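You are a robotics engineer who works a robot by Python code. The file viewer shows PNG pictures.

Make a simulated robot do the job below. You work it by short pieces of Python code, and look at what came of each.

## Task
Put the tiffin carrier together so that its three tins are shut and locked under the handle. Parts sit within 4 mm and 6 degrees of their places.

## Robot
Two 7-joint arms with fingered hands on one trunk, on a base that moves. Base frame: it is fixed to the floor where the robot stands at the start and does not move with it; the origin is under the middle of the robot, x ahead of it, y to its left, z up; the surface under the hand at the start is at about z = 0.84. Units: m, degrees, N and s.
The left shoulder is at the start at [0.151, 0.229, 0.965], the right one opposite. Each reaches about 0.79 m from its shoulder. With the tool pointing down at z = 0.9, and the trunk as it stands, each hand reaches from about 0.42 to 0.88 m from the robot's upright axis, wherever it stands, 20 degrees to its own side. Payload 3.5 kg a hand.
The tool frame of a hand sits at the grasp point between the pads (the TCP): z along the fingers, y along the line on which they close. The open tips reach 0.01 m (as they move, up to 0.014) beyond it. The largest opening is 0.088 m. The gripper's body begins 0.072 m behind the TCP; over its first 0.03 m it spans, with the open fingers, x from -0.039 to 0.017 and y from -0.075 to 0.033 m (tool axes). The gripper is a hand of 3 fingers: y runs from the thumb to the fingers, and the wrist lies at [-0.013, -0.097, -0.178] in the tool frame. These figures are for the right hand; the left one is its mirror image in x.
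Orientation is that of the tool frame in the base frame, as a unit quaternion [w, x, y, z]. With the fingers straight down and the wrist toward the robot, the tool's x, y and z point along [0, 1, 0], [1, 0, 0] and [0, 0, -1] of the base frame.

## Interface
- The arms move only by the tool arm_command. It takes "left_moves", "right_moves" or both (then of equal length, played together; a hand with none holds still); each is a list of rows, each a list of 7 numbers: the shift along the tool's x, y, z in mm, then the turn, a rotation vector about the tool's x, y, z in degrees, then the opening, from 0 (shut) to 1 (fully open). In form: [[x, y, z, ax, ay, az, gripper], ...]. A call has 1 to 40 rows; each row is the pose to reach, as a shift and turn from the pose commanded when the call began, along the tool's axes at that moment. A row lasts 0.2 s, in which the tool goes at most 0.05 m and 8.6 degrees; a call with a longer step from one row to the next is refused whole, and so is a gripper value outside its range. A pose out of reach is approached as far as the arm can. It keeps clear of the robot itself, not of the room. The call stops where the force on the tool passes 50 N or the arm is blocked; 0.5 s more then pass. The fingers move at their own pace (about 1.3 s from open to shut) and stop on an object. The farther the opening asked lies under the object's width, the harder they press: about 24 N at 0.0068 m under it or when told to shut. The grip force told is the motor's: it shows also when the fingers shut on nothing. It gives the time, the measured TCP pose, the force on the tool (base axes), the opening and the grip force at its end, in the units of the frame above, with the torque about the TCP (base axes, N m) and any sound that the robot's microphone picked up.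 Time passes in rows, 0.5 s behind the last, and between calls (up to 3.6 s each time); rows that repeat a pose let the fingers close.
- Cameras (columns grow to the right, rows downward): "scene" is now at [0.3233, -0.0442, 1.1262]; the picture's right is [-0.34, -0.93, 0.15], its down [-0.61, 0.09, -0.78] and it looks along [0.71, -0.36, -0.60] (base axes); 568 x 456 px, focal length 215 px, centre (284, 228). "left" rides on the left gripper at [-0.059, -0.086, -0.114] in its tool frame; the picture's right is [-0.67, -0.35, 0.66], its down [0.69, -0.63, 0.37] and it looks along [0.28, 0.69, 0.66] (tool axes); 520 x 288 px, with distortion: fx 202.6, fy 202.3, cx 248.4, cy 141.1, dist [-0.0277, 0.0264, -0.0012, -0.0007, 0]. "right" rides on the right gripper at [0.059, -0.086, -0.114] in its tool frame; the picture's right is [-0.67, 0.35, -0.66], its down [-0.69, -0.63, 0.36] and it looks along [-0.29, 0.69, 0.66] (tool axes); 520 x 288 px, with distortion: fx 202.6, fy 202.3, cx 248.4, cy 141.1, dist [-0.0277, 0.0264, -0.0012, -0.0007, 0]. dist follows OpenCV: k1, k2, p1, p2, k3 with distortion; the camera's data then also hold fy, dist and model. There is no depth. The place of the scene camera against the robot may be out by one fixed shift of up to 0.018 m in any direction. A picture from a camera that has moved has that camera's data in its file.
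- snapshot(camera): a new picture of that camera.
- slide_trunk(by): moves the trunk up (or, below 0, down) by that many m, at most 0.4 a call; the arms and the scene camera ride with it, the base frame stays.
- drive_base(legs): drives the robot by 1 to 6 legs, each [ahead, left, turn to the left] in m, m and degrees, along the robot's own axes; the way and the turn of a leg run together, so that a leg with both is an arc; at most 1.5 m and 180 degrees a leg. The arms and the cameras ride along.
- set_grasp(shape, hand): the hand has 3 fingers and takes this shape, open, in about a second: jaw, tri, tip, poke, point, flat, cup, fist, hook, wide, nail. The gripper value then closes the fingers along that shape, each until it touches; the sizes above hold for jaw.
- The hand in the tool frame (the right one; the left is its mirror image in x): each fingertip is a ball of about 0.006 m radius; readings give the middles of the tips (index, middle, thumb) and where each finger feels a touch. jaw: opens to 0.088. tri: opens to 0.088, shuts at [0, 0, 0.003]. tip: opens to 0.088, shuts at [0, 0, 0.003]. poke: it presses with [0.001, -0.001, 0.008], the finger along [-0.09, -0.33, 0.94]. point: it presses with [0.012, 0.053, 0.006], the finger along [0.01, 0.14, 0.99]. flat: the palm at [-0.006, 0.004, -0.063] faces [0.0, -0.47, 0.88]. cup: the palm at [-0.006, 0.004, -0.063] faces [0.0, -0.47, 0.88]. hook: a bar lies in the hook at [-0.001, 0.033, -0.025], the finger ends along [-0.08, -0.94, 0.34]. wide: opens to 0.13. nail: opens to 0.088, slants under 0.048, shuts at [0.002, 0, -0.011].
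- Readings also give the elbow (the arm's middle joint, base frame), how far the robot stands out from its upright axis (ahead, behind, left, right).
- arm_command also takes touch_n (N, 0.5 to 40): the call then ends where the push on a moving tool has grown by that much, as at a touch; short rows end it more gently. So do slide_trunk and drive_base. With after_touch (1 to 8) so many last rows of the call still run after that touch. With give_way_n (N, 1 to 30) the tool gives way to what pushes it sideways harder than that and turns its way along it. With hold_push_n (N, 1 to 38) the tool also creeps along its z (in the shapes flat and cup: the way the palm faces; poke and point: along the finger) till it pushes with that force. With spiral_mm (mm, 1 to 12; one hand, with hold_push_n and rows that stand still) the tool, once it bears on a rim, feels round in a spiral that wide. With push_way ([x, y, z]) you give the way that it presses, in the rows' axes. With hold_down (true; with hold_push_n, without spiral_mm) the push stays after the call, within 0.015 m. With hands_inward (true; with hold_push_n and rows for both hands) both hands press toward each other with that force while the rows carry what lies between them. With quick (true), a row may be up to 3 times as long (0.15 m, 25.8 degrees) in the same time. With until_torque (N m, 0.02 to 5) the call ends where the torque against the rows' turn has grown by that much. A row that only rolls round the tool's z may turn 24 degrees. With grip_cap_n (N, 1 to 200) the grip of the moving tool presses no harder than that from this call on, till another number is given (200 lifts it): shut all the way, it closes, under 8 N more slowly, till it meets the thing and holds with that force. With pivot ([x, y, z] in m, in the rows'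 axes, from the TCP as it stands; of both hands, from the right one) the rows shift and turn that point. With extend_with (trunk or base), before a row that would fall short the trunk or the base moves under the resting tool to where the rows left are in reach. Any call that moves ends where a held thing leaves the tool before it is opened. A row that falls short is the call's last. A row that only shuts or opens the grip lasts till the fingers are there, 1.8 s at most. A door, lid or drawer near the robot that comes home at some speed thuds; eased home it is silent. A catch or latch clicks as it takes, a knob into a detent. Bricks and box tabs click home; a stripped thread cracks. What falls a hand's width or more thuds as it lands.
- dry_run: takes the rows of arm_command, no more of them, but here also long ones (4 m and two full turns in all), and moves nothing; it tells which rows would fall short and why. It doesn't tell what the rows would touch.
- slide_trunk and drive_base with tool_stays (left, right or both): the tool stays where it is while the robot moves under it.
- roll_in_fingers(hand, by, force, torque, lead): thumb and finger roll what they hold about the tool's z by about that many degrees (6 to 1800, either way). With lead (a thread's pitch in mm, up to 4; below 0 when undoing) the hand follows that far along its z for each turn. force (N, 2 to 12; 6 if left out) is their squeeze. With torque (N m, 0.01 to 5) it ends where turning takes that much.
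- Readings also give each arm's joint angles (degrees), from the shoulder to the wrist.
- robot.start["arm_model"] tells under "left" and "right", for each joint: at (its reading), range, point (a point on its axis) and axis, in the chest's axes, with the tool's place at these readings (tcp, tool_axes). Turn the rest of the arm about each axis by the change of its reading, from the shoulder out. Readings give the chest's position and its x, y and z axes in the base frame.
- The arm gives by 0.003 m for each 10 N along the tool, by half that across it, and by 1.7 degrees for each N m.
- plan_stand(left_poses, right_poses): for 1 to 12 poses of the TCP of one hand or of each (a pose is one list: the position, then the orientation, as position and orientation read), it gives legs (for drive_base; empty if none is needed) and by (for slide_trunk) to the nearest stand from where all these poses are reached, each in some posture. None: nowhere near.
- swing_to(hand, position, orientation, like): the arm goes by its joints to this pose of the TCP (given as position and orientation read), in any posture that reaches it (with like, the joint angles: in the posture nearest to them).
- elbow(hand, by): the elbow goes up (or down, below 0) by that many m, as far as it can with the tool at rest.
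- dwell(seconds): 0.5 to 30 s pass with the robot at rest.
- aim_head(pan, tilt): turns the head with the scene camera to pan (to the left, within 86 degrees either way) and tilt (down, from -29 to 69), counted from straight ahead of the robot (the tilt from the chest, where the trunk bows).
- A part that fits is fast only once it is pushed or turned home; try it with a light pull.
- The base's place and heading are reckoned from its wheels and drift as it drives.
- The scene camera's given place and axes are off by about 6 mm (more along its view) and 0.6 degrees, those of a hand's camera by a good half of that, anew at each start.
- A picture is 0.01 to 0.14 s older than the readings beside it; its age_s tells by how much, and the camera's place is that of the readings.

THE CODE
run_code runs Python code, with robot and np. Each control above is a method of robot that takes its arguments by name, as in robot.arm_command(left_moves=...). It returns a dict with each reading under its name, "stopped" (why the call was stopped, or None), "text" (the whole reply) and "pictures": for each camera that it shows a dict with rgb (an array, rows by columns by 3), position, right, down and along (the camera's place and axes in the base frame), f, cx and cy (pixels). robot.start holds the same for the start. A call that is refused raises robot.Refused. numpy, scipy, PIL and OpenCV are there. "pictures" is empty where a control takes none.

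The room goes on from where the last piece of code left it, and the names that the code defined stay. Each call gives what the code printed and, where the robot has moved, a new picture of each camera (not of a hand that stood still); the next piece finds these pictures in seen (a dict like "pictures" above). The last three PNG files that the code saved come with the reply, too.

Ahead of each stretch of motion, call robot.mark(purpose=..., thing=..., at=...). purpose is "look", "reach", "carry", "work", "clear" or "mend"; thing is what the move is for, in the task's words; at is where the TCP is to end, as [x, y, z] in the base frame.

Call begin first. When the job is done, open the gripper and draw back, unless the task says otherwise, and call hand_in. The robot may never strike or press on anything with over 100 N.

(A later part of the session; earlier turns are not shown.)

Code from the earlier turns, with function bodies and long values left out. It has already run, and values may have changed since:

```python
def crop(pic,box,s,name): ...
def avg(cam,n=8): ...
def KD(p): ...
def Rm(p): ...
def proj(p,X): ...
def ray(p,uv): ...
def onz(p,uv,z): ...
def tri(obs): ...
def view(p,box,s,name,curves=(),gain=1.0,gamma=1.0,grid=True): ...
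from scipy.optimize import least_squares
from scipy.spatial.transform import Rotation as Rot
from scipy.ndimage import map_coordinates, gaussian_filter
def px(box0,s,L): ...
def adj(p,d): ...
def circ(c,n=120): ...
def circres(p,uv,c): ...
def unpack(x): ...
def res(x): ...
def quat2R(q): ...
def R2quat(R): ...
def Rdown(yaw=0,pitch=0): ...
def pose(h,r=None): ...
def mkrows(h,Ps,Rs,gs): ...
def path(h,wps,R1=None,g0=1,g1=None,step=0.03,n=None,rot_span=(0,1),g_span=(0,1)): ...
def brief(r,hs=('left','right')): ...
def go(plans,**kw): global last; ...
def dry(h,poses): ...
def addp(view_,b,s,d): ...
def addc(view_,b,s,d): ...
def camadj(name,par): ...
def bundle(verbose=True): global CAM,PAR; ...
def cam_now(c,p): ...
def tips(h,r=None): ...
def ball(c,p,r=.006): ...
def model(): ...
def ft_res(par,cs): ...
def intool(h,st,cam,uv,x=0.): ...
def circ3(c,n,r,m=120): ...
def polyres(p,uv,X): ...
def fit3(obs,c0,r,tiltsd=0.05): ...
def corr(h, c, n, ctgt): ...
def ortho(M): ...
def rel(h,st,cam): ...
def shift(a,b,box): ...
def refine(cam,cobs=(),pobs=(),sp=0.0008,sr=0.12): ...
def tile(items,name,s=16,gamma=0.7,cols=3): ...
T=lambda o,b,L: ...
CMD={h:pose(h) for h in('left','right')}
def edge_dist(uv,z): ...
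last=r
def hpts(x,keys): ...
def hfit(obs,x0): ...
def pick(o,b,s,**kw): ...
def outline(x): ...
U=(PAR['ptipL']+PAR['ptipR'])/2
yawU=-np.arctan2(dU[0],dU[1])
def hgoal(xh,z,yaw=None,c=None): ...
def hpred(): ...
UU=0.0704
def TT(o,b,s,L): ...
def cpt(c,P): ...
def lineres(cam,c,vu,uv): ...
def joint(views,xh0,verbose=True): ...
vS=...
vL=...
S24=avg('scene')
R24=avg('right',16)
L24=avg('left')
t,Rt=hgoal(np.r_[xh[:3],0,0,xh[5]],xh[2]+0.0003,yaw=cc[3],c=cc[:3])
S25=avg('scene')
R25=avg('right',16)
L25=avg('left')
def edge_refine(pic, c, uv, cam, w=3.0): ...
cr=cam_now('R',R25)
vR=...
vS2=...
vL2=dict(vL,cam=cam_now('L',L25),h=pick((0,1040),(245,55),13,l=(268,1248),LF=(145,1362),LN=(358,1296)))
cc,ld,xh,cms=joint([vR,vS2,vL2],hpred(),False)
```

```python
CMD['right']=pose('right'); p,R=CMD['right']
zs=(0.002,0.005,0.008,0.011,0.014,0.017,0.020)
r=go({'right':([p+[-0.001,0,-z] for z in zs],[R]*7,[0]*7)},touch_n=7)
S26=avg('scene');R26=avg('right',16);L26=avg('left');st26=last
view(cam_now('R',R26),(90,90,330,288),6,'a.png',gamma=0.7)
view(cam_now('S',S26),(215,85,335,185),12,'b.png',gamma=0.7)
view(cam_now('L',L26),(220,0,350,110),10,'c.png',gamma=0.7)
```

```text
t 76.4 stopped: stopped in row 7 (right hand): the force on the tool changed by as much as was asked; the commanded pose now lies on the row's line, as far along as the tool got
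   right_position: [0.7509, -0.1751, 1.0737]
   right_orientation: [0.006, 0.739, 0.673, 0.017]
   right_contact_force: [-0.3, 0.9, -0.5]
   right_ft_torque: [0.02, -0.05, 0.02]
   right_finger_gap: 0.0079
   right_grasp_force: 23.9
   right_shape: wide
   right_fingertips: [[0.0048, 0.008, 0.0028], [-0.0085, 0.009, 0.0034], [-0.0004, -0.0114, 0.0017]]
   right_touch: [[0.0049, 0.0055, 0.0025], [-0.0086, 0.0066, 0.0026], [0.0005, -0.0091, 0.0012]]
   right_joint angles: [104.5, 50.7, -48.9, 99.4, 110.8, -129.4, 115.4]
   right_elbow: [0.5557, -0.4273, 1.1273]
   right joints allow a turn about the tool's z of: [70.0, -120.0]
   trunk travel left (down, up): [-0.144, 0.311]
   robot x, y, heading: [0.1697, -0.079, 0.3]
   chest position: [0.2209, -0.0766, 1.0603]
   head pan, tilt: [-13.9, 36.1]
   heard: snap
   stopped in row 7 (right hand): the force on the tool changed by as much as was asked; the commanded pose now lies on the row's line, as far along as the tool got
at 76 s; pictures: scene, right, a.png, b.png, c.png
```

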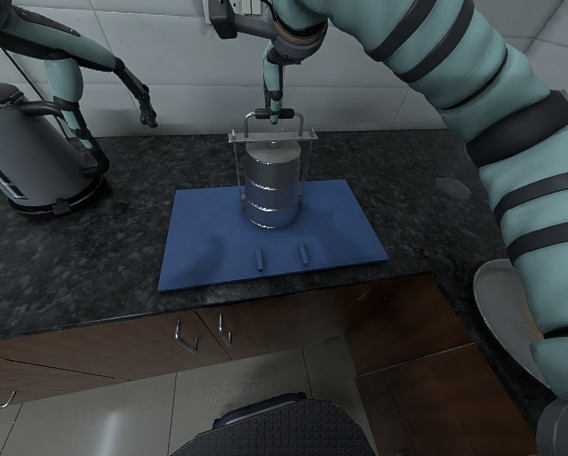

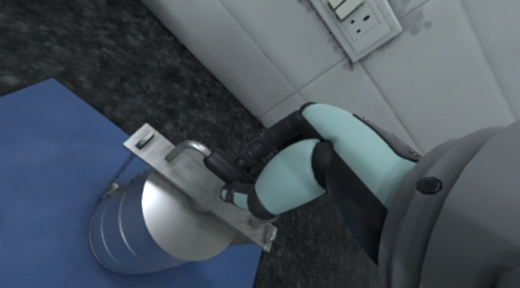

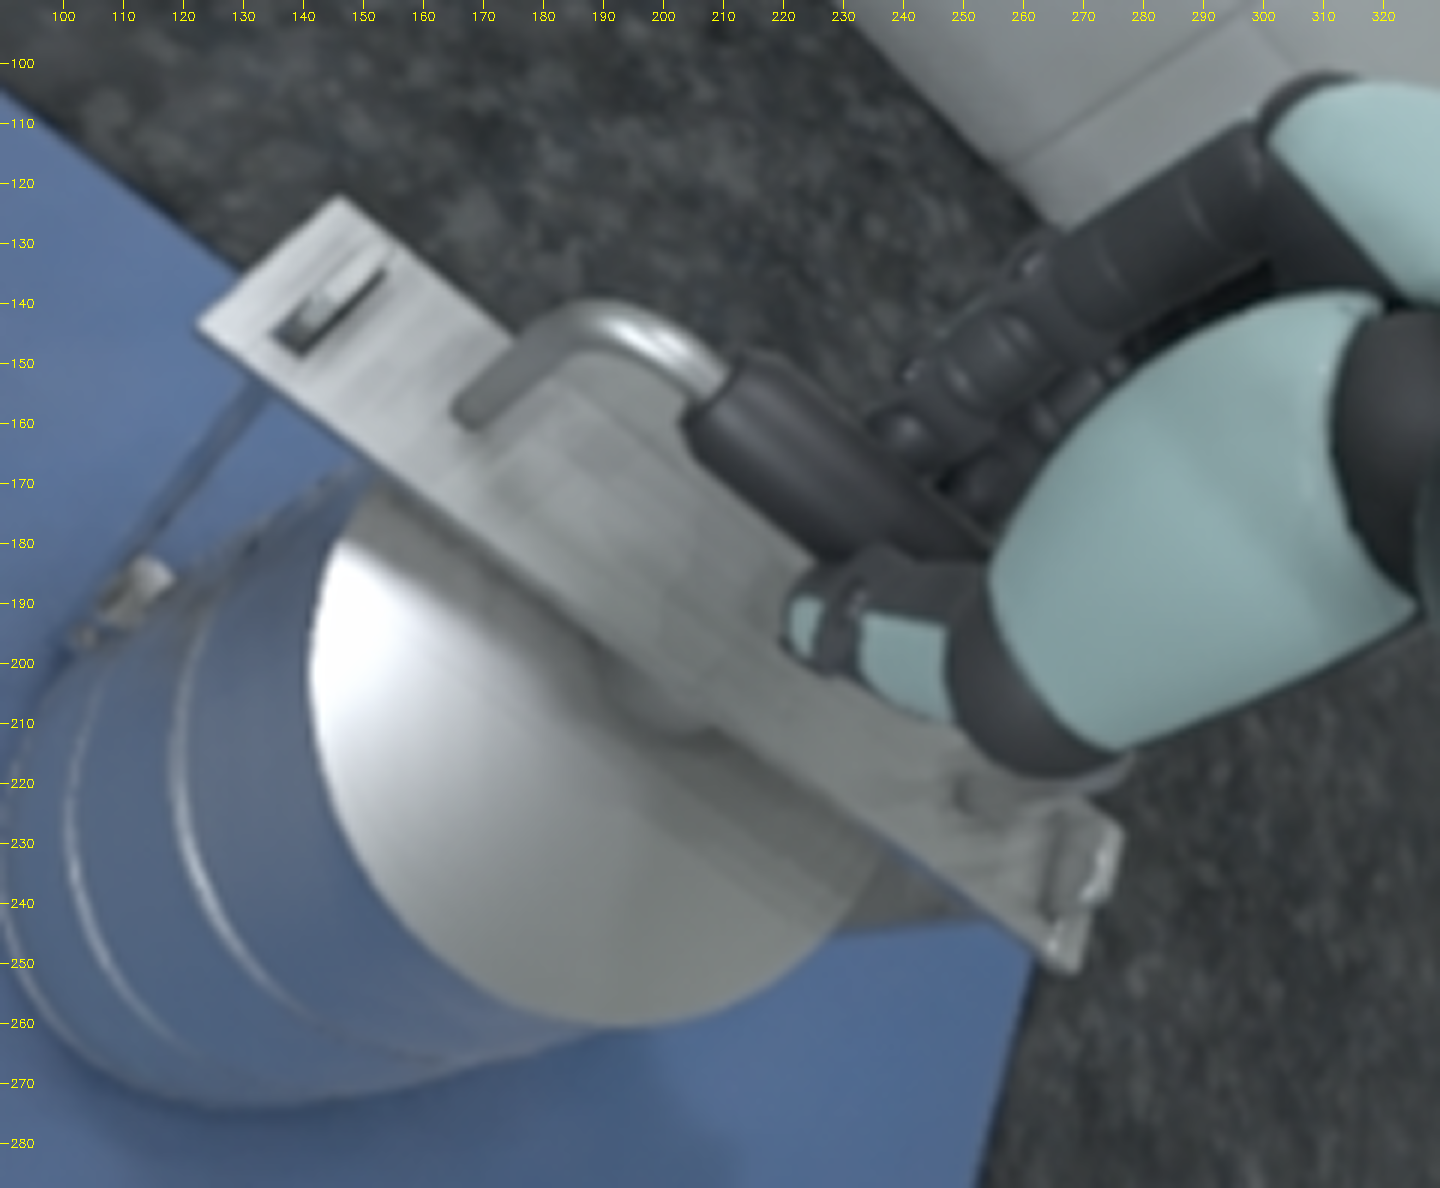

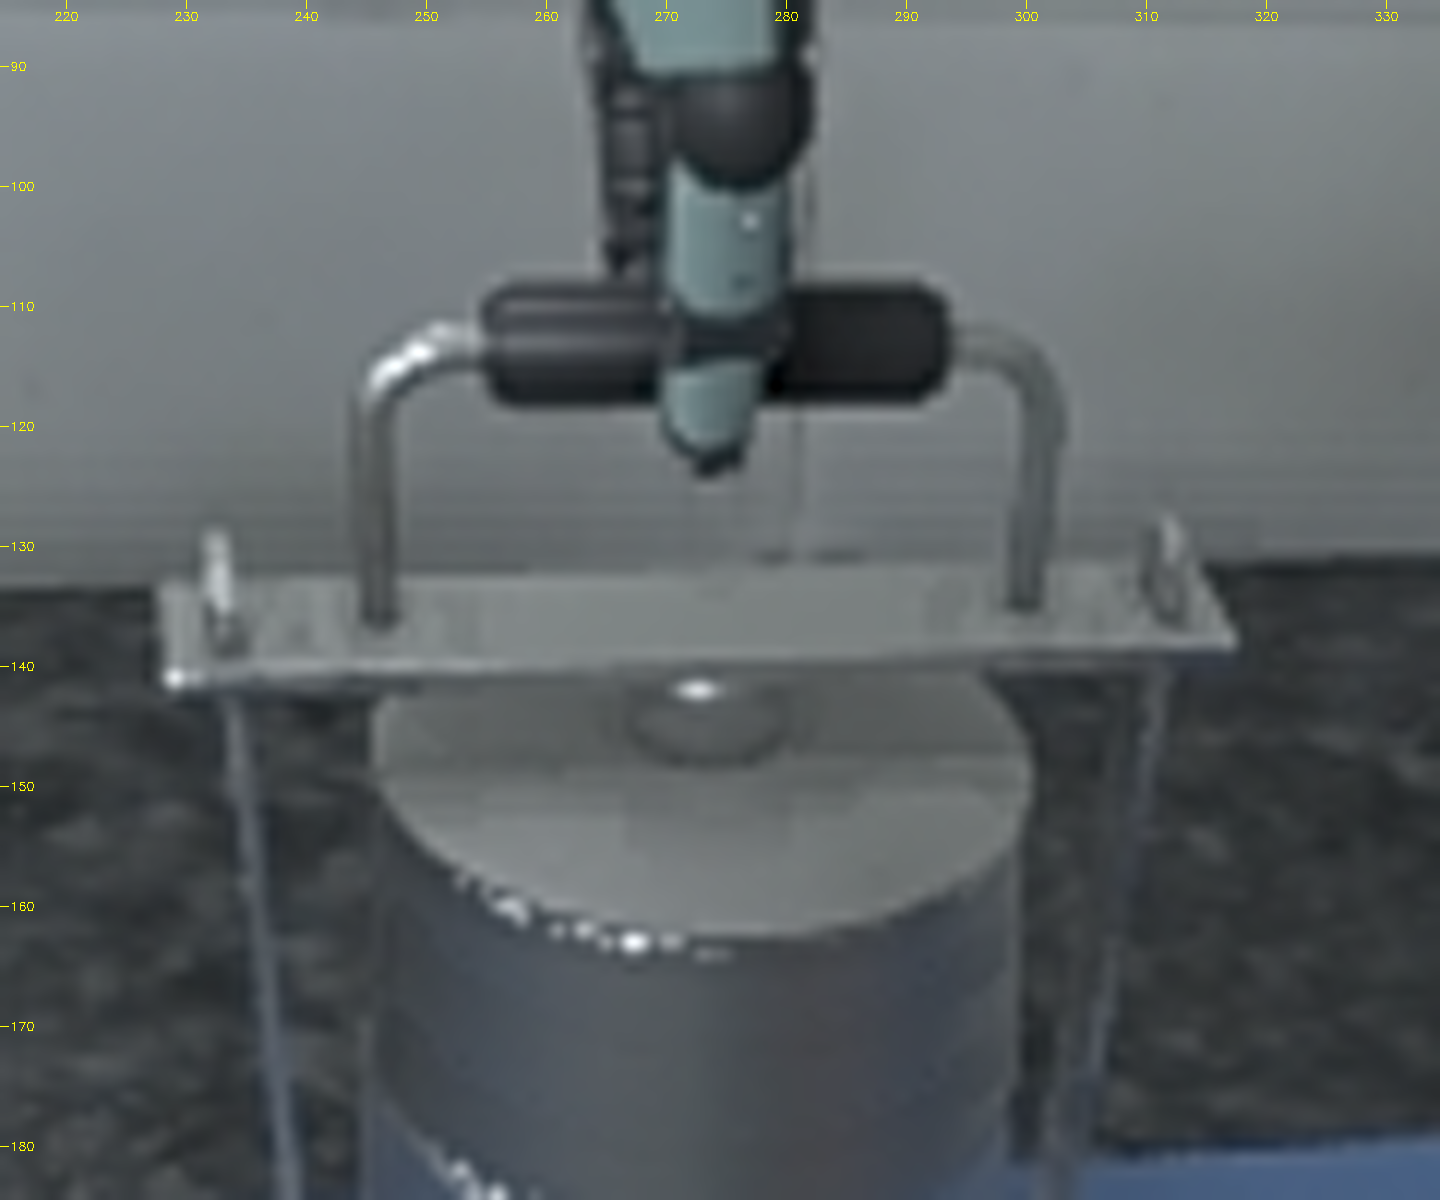

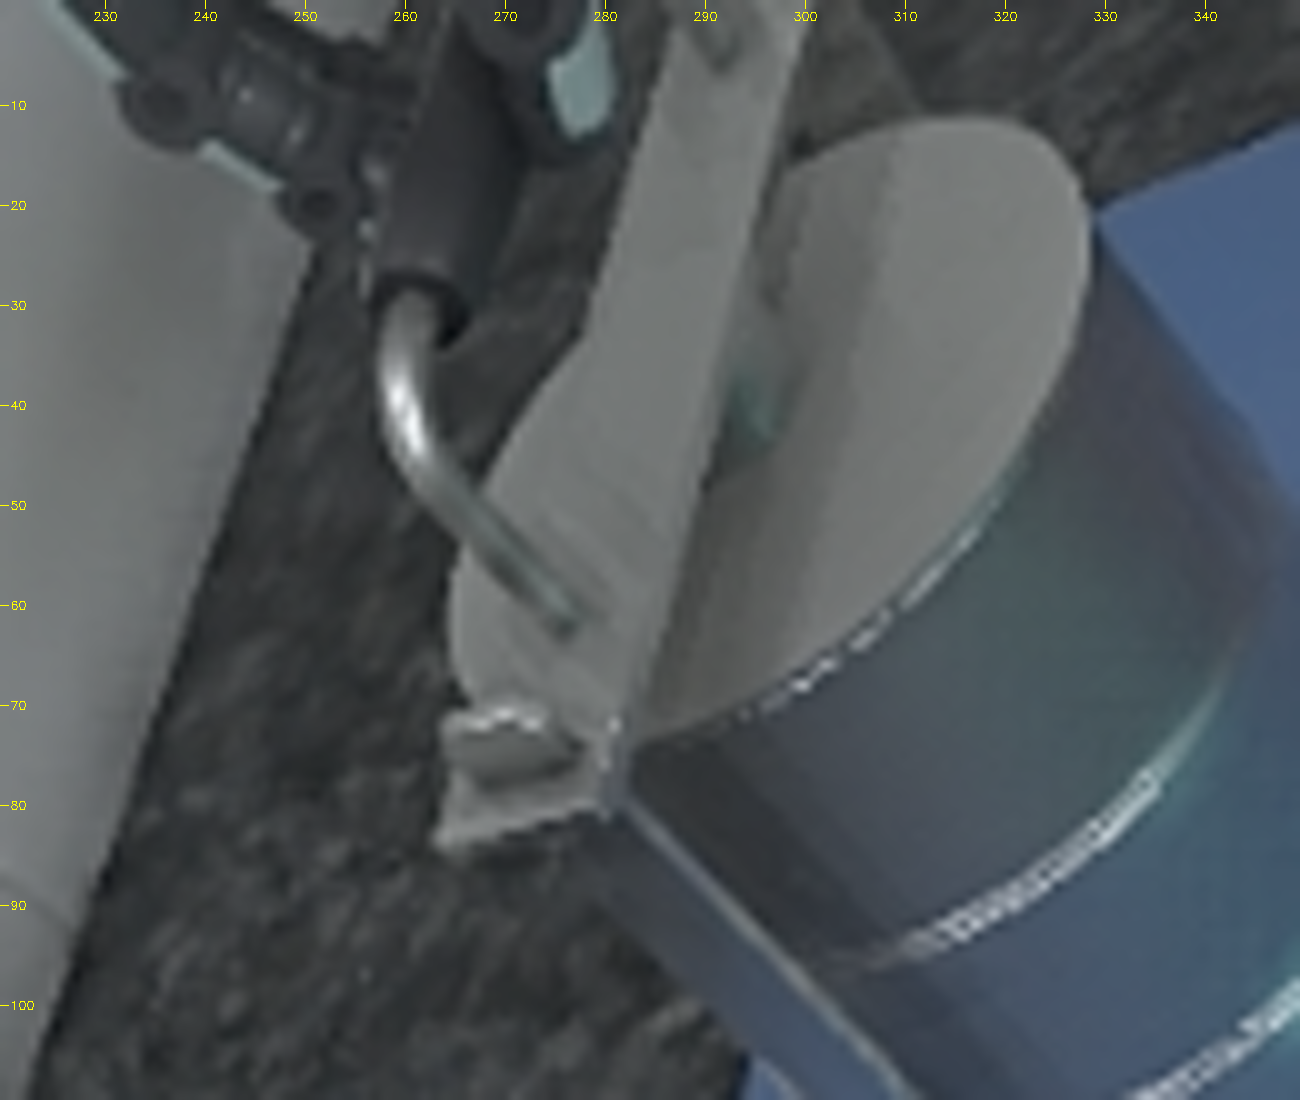

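```python
robot.mark(purpose='work',thing='handle',at=[0.751,-0.175,1.072])
CMD['right']=pose('right'); p,R=CMD['right']
r=go({'right':([p-[0,0,z] for z in (0.002,0.004,0.005,0.005,0.005)],[R]*5,[0]*5)})
S27=avg('scene'); print('handle shift px',shift(S26,S27,(238,104,306,142)),'stack',shift(S26,S27,(240,150,305,225)))
r=go({'right':([p+[0,0,z] for z in (-0.002,0.0,0.0015,0.002,0.002,0.002)],[R]*6,[0]*6)})
S28=avg('scene'); print('handle shift px',shift(S26,S28,(238,104,306,142)),'stack',shift(S26,S28,(240,150,305,225)))
view(cam_now('S',S28),(205,85,345,240),8,'b.png',gamma=0.7)
```

```text
t 78.0 stopped: None
   right_position: [0.7505, -0.1758, 1.0686]
   right_orientation: [0.006, 0.739, 0.673, 0.017]
   right_contact_force: [0.2, 0.4, -1.0]
   right_mean force: [-0.46, -0.17, -1.75]
   right_ft_torque: [-0.02, 0.0, -0.01]
   right_finger_gap: 0.0039
   right_grasp_force: 24.3
   right_shape: wide
   right_fingertips: [[0.0051, -0.0017, 0.0003], [-0.0105, 0.0022, 0.0014], [-0.0026, 0.0005, -0.002]]
   right_touch: [[0.0067, 0.0067, -0.02], -, [-0.0019, -0.0055, -0.0198]]
   right_joint angles: [103.8, 50.7, -49.0, 100.0, 110.2, -129.0, 115.5]
   right_elbow: [0.5547, -0.4276, 1.1234]
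   right joints allow a turn about the tool's z of: [70.0, -120.0]
   trunk travel left (down, up): [-0.144, 0.311]
   robot x, y, heading: [0.1697, -0.079, 0.3]
   chest position: [0.2212, -0.0766, 1.0604]
   head pan, tilt: [-13.9, 36.1]
   heard: pop
handle shift px [ 4.9435 -9.5985] stack [-0.2822 -0.5179]
t 80.0 stopped: None
   right_position: [0.7509, -0.1765, 1.0768]
   right_orientation: [0.006, 0.739, 0.673, 0.017]
   right_contact_force: [0.4, -0.9, -2.0]
   right_mean force: [0.28, -0.8, -1.75]
   right_ft_torque: [0.01, 0.01, 0.01]
   right_finger_gap: 0.0012
   right_grasp_force: 23.8
   right_shape: wide
   right_fingertips: [[0.0046, -0.0023, 0.0005], [-0.0066, 0.0026, 0.0016], [-0.0017, -0.0014, -0.0007]]
   right_touch: [[0.0045, 0.0064, -0.0215], -, [-0.0011, -0.0072, -0.0197]]
   right_joint angles: [104.9, 50.8, -49.1, 99.2, 111.1, -129.4, 115.3]
   right_elbow: [0.5523, -0.4244, 1.1286]
   right joints allow a turn about the tool's z of: [70.0, -120.0]
   trunk travel left (down, up): [-0.144, 0.311]
   robot x, y, heading: [0.1697, -0.079, 0.3]
   chest position: [0.2213, -0.0768, 1.0604]
   head pan, tilt: [-13.9, 36.1]
handle shift px [-10.2774   4.756 ] stack [-2.7814 -1.0995]
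at 80 s; pictures: scene, right, b.png
```

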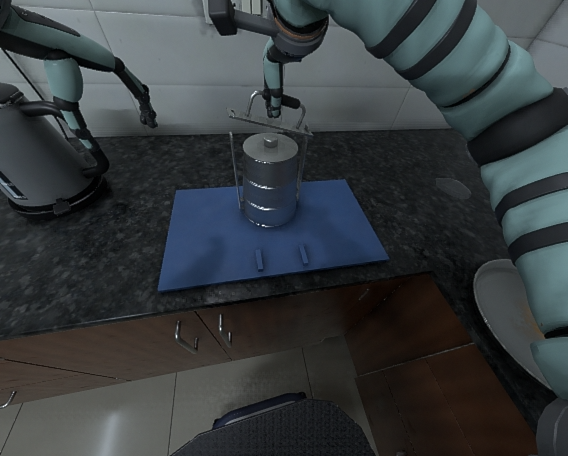

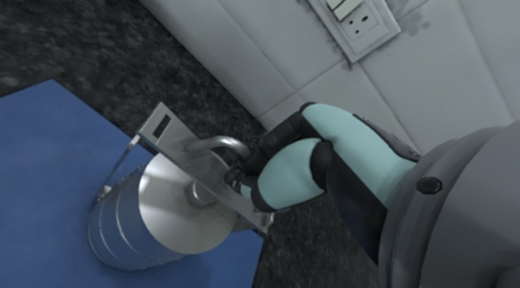

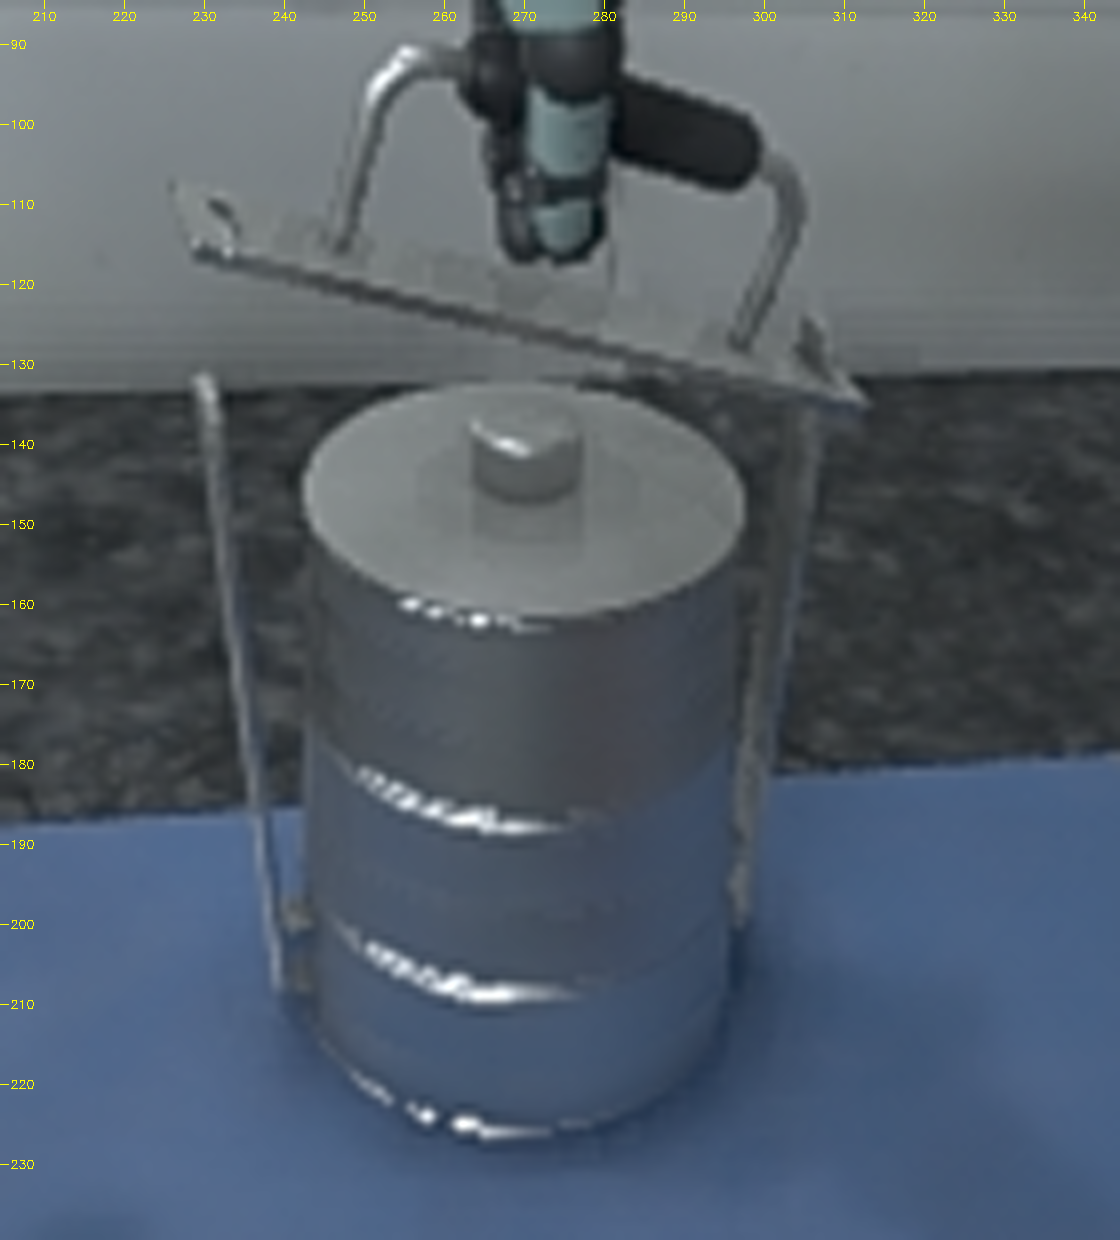

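```python
S28=avg('scene');R28=avg('right',16);L28=avg('left');st28=last
view(cam_now('R',R28),(75,85,315,288),6,'a.png',gamma=0.7)
view(cam_now('S',S28),(215,80,325,175),13,'b.png',gamma=0.7)
view(cam_now('L',L28),(220,0,380,140),9,'c.png',gamma=0.7)
```

```text
at 80 s; pictures: a.png, b.png, c.png
```

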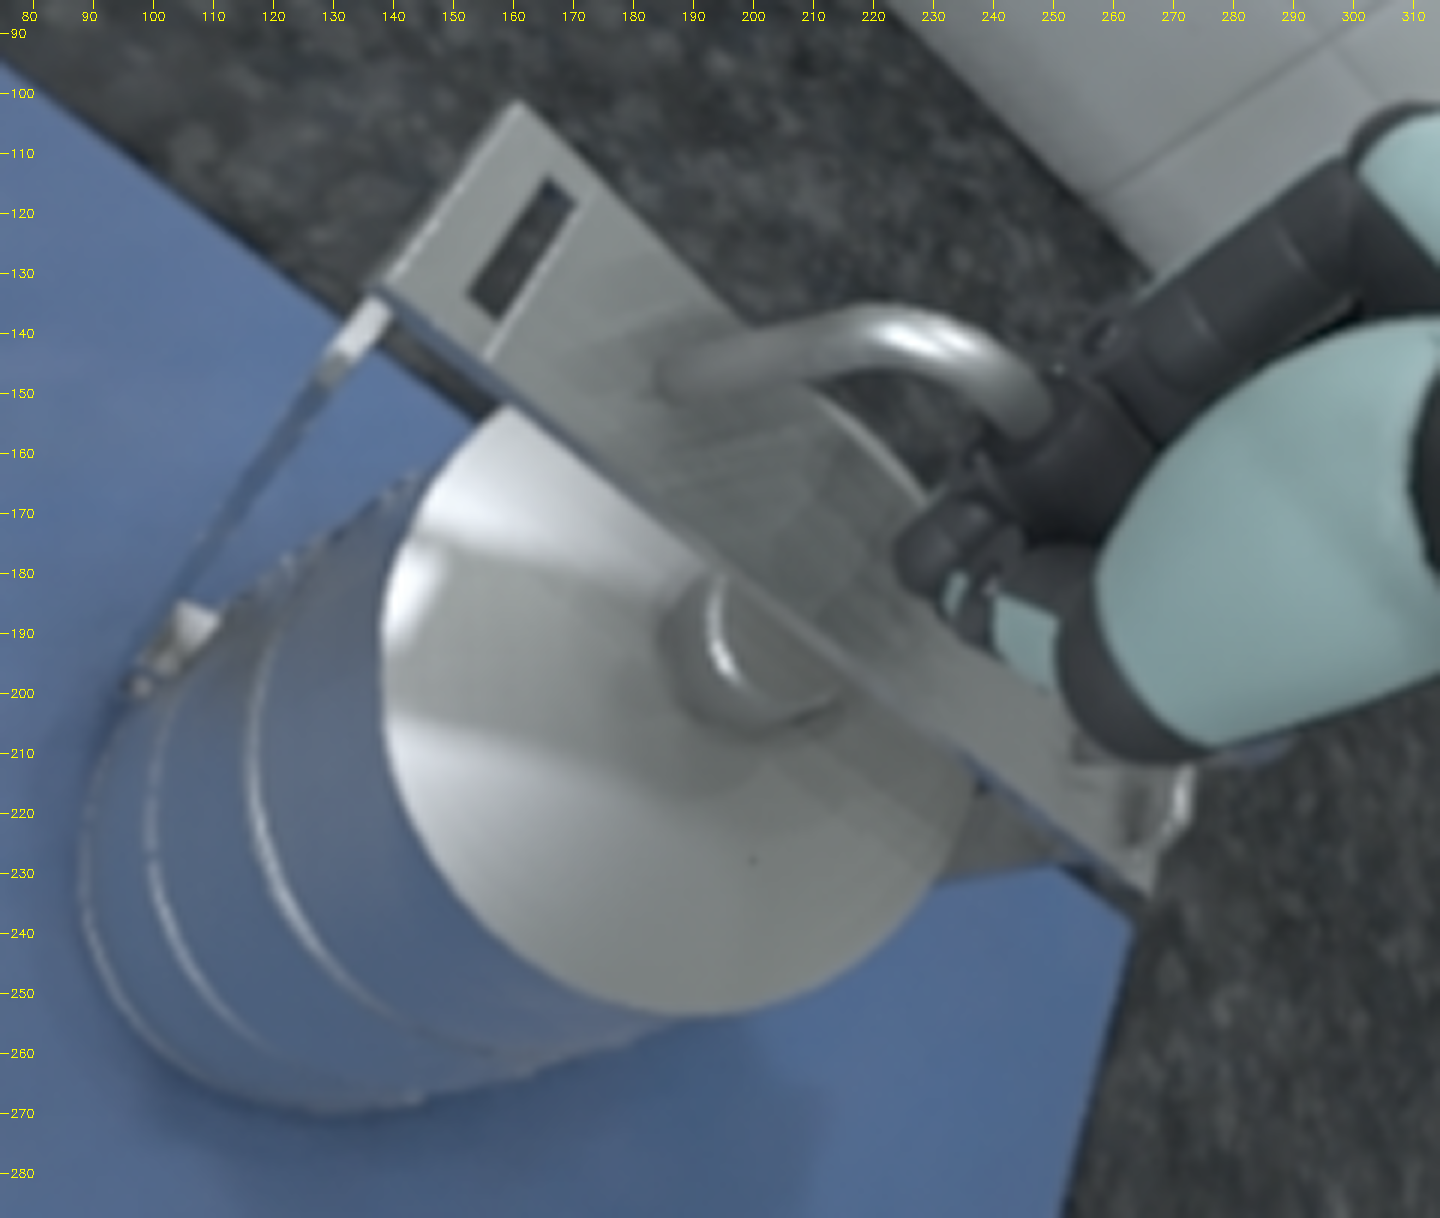

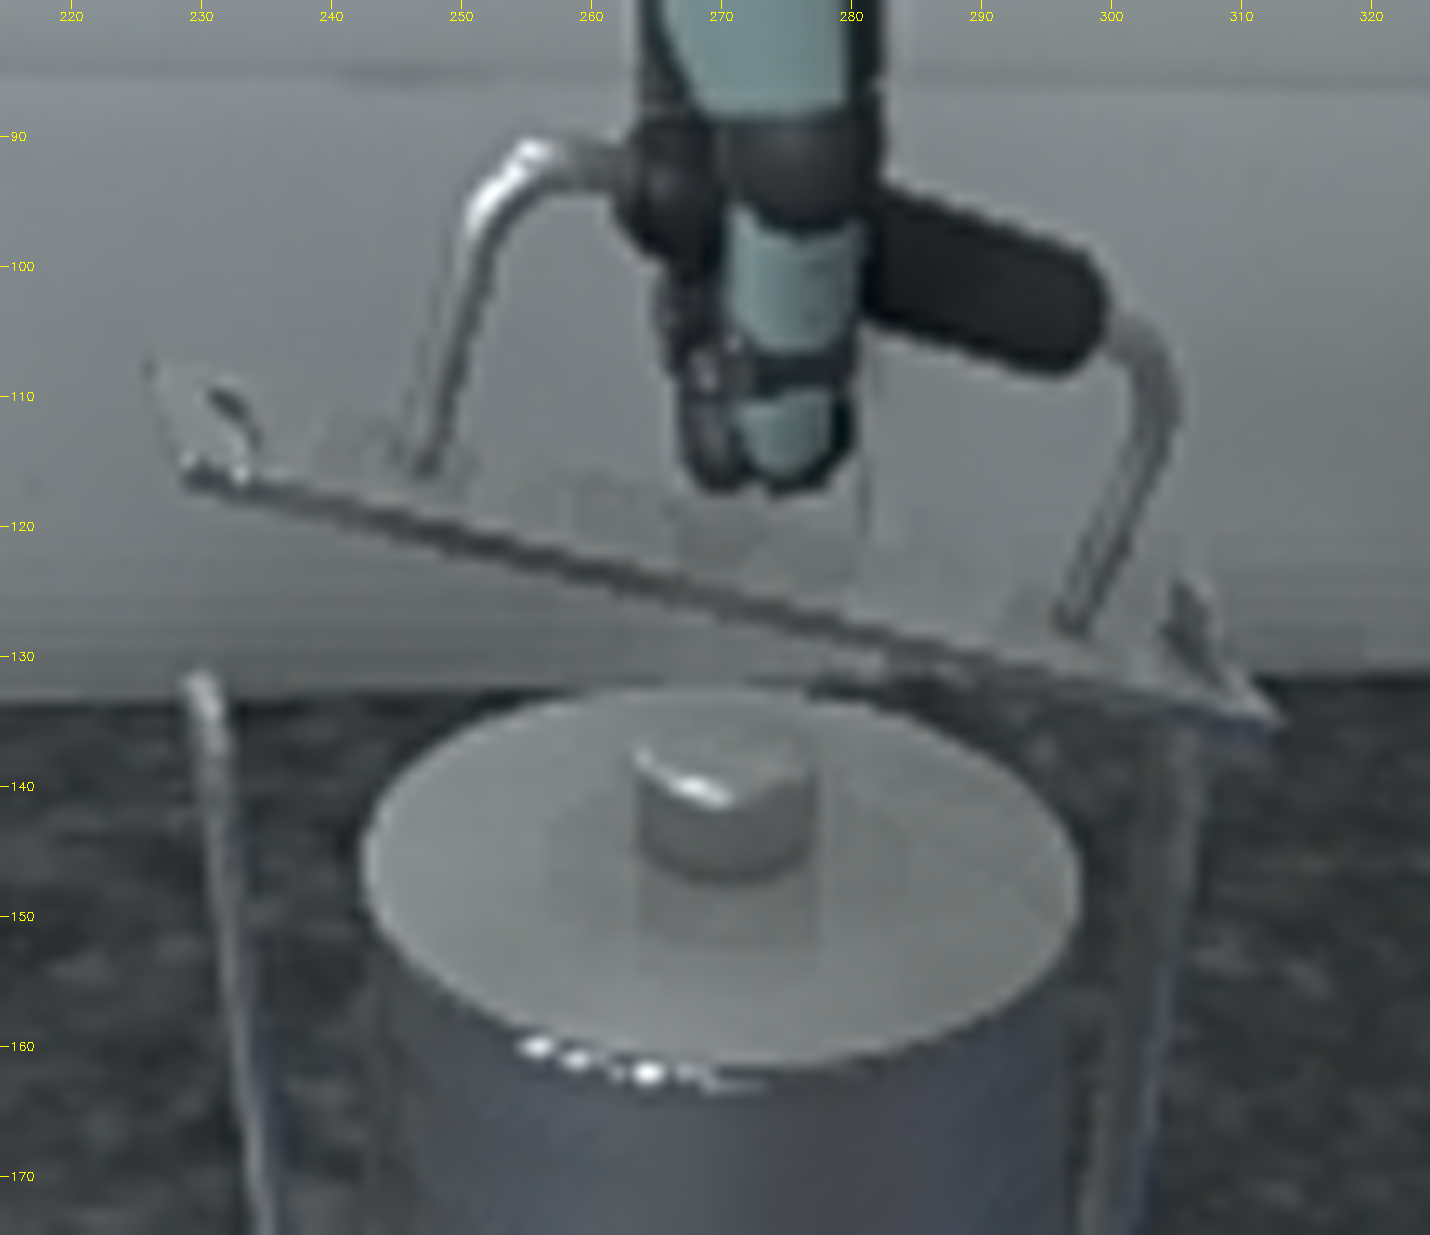

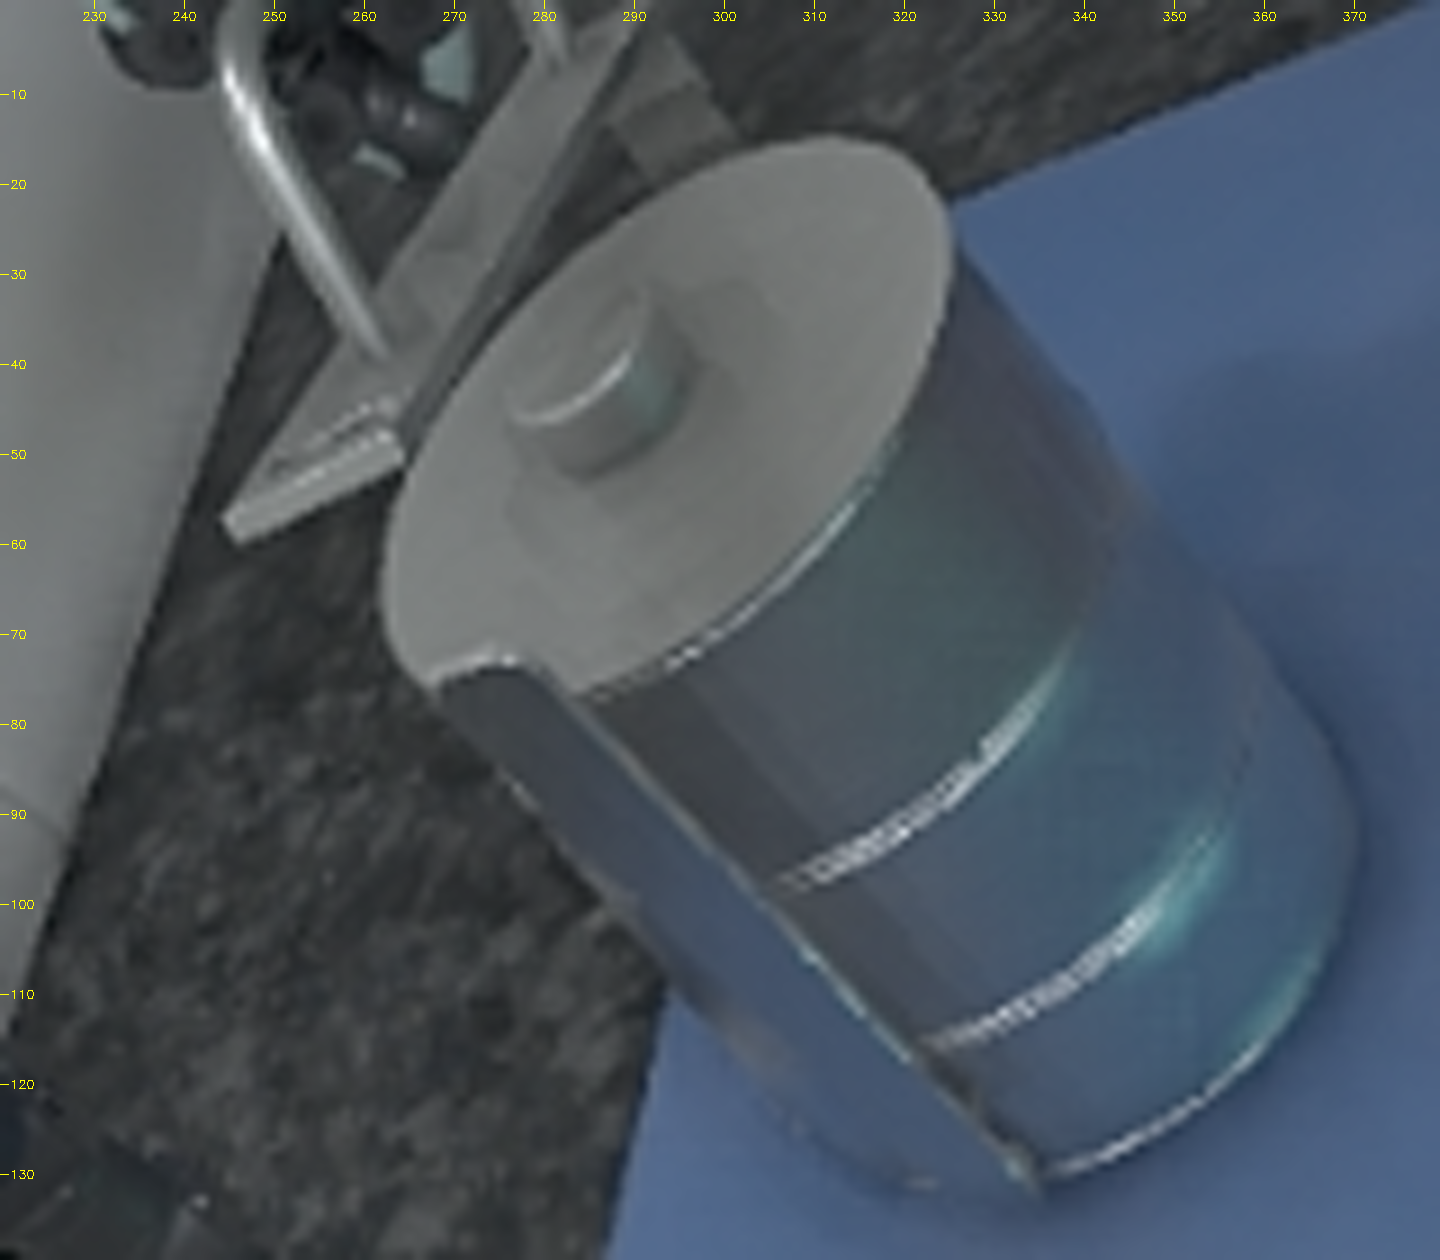

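```python
import inspect
CPRI=dict(c0=np.r_[U,yawU],sd=[.01,.01,.0005,np.radians(10)])
def joint(views,xh0,verbose=True):
    n=len(views); c0=CPRI['c0']
    def f(x,det=None):
        c=x[:4]; ld=x[4:8]; h=x[8:14]; r=[(c-c0)/CPRI['sd'],(ld-[c[0],c[1],c[2]-.0328,.0512])/[.001,.001,.001,.0002]]
        for i,v in enumerate(views):
            d=x[14+6*i:20+6*i]; q=adj(v['cam'],d); r+=[d[:3]/.0012,d[3:]/np.radians(.15)]
            for vu,uv,sg in v.get('lines',()):
                e=lineres(q,c,vu,uv); r.append(e/sg)
                if det is not None: det.append((i,'line',vu,np.round(e,2)))
            for P,uv,sg in v.get('cp',()):
                e=proj(q,cpt(c,[P]))[0]-uv; r.append(e/sg)
                if det is not None: det.append((i,'pt',P,np.round(e,2)))
            if 'lid' in v:
                e=circres(q,v['lid'],ld); r.append(e/.5)
                if det is not None: det.append((i,'lid',np.round(e,2)))
            if 'h' in v:
                o=v['h']; e=proj(q,hpts(h,list(o)))-np.array(list(o.values())); r.append(e.ravel()/.4)
                if det is not None: det.append((i,'h',list(o),np.round(e.ravel(),2)))
        return np.concatenate(r)
    s=least_squares(f,np.r_[c0,c0[0],c0[1],c0[2]-.0328,.0512,xh0,np.zeros(6*n)],x_scale=.001)
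    x=s.x; c=x[:4]; h=x[8:14]; Rc=Rot.from_rotvec([0,0,c[3]]).as_matrix()
    g=lambda x:((hpts(x[8:14],['l','r'])-cpt(x[:4],[(0,UU,0),(0,-UU,0)]))@Rc).ravel()*1000
    J=np.array([(g(x+1e-6*np.eye(len(x))[i])-g(x))/1e-6 for i in range(len(x))]).T
    cov=np.linalg.inv(s.jac.T@s.jac)
    print('cost',round(s.cost,1),len(s.fun),'carrier',c[:3],np.degrees(c[3]),'lid',x[4:8])
    print('handle',h[:3],'pitch,roll,yaw (about u, v, z)',Rot.from_rotvec(h[3:]).as_euler('yxz',degrees=True),'sd',np.degrees(np.sqrt(np.diag(cov))[11:14]))
    print('slot - tip (mm: across, along, up) L,R',np.round(g(x),2),'sd',np.round(np.sqrt(np.diag(J@cov@J.T)),2))
    if verbose:
        det=[];f(x,det)
        for d in det: print(d)
    return c,x[4:8],h,[adj(v['cam'],x[14+6*i:20+6*i]) for i,v in enumerate(views)]
b=(75,85)
vR=dict(cam=cam_now('R',R28),lines=[((-.008,UU),px(b,6,[(300,418),(200,560)]),.6),((-.008,-UU-.0012),px(b,6,[(945,885),(1050,866)]),.6)],
 cp=[((-.008,UU,-.0037),px(b,6,[(328,378)])[0],.8),((0,-UU,0),px(b,6,[(1182,792)])[0],1.)],
 lid=px(b,6,[(505,405),(430,485),(392,570),(382,670),(402,790),(470,908),(580,988),(700,1016),(820,985),(915,905),(972,805),(830,400),(900,458)]),
 h=pick((0,0),b,6,LF=(518,97),LN=(381,283),lof=(550,174),lif=(580,201),lon=(466,293),lin=(500,323),RN=(1153,893)))
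b=(215,80)
vS=dict(cam=cam_now('S',S28),lines=[((-.002,UU),px(b,13,[(205,700),(228,900),(258,1180)]),.4),((-.008,-UU-.0012),px(b,13,[(1203,780),(1175,1000),(1150,1200)]),.5),((.008,-UU+.0012),px(b,13,[(1132,800),(1105,1000)]),.6)],
 lid=px(b,13,[(362,860),(400,785),(500,720),(620,693),(760,690),(900,722),(1010,785),(1080,880),(1040,975),(920,1043),(760,1068),(620,1050),(480,995),(385,920)]),
 h=pick((0,0),b,13,LF=(150,355),LN=(187,470),l=(232,422),RN=(1283,715)))
b=(220,0)
vL=dict(cam=cam_now('L',L28),lines=[((.008,UU+.0012),px(b,9,[(470,735),(600,890)]),.5),((-.008,UU),px(b,9,[(600,722),(740,875)]),.5),((.008,-UU+.0012),px(b,9,[(610,115),(645,170)]),.6),((-.008,-UU-.0012),px(b,9,[(680,50),(728,120)]),.6)],
 cp=[((0,UU,0),px(b,9,[(472,667)])[0],.6)],
 lid=px(b,9,[(382,590),(405,470),(470,350),(570,245),(700,165),(830,135),(915,165),(953,255),(925,380),(850,505),(750,608),(640,680),(405,660)]),
 h=pick((0,0),b,9,LF=(222,518),LN=(392,430)))
cc,ld,xh,cms=joint([vR,vS,vL],np.r_[.752,-.172,1.058,.25,0,.05])
p,R=pose('right',st28); Rh_=Rot.from_rotvec(xh[3:]).as_matrix()
print('sleeve centre in tool',(xh[:3]+Rh_@[0,0,.039]-p)@R,'axis in tool',Rh_[:,1]@R,'up in tool',Rh_[:,2]@R)
cur=[outline(xh),circ(ld)]+[(circ([ld[0],ld[1],z,r_],60),(0,255,0)) for z,r_ in((.9603,.0543),(.9074,.0593),(.854,.063))]
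view(cms[2],(220,0,380,140),9,'c.png',cur,gamma=0.7);view(cms[0],(75,85,315,288),6,'a.png',cur,gamma=0.7)
```

```text
cost 47.0 118 carrier [ 0.7517 -0.1727  1.0474] 5.507844260522029 lid [ 0.7514 -0.1728  1.0154  0.0513]
handle [ 0.7511 -0.1768  1.0592] pitch,roll,yaw (about u, v, z) [-2.6762 18.1936  7.3489] sd [0.2033 0.6694 0.2315]
slot - tip (mm: across, along, up) L,R [ -3.14  -7.71  33.84   1.15  -0.41 -10.06] sd [0.46 0.26 0.57 0.51 0.3  0.69]
(0, 'line', (-0.008, 0.0704), array([0.4 , 0.84]))
(0, 'line', (-0.008, -0.07160000000000001), array([0.32, 0.17]))
(0, 'pt', (-0.008, 0.0704, -0.0037), array([-0.51,  0.24]))
(0, 'pt', (0, -0.0704, 0), array([ 0.29, -0.17]))
(0, 'lid', array([-0.26, -0.47, -0.45,  0.24,  0.19,  0.09,  0.22, -0.38, -0.19,  0.11, -0.41,  0.25, -0.15]))
(0, 'h', ['LF', 'LN', 'lof', 'lif', 'lon', 'lin', 'RN'], array([ 0.39, -0.47, -0.27,  0.14, -0.14,  0.1 , -0.29,  0.23,  0.32,  0.27,  0.21, -0.12,  0.28,  0.06]))
(1, 'line', (-0.002, 0.0704), array([-0.13, -0.32, -0.76]))
(1, 'line', (-0.008, -0.07160000000000001), array([-0.32,  0.25,  0.8 ]))
(1, 'line', (0.008, -0.0692), array([-0.61, -0.5 ]))
(1, 'lid', array([-0.05,  0.37,  0.27,  0.37,  0.2 ,  0.29,  0.56, -0.15,  0.12,  0.14,  0.13,  0.55,  0.97,  0.41]))
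(1, 'h', ['LF', 'LN', 'l', 'RN'], array([-0.83, -0.06, -0.11, -0.57,  0.51,  0.31, -0.17,  0.39]))
(2, 'line', (0.008, 0.07160000000000001), array([ 0.64, -1.85]))
(2, 'line', (-0.008, 0.0704), array([0.68, 0.19]))
(2, 'line', (0.008, -0.0692), array([0.44, 0.22]))
(2, 'line', (-0.008, -0.07160000000000001), array([-0.76, -0.33]))
(2, 'pt', (0, 0.0704, 0), array([-0.89, -0.48]))
(2, 'lid', array([ 0.45, -0.09, -0.87, -1.  , -0.57, -0.06,  0.42,  0.3 , -0.02, -0.46, -0.83, -1.01,  0.66]))
(2, 'h', ['LF', 'LN'], array([-0.42,  0.42,  0.54,  0.02]))
sleeve centre in tool [-0.0122  0.0017 -0.0196] axis in tool [ 0.932  -0.1991 -0.3029] up in tool [-0.2983  0.0532 -0.953 ]
at 80 s; pictures: c.png, a.png
```

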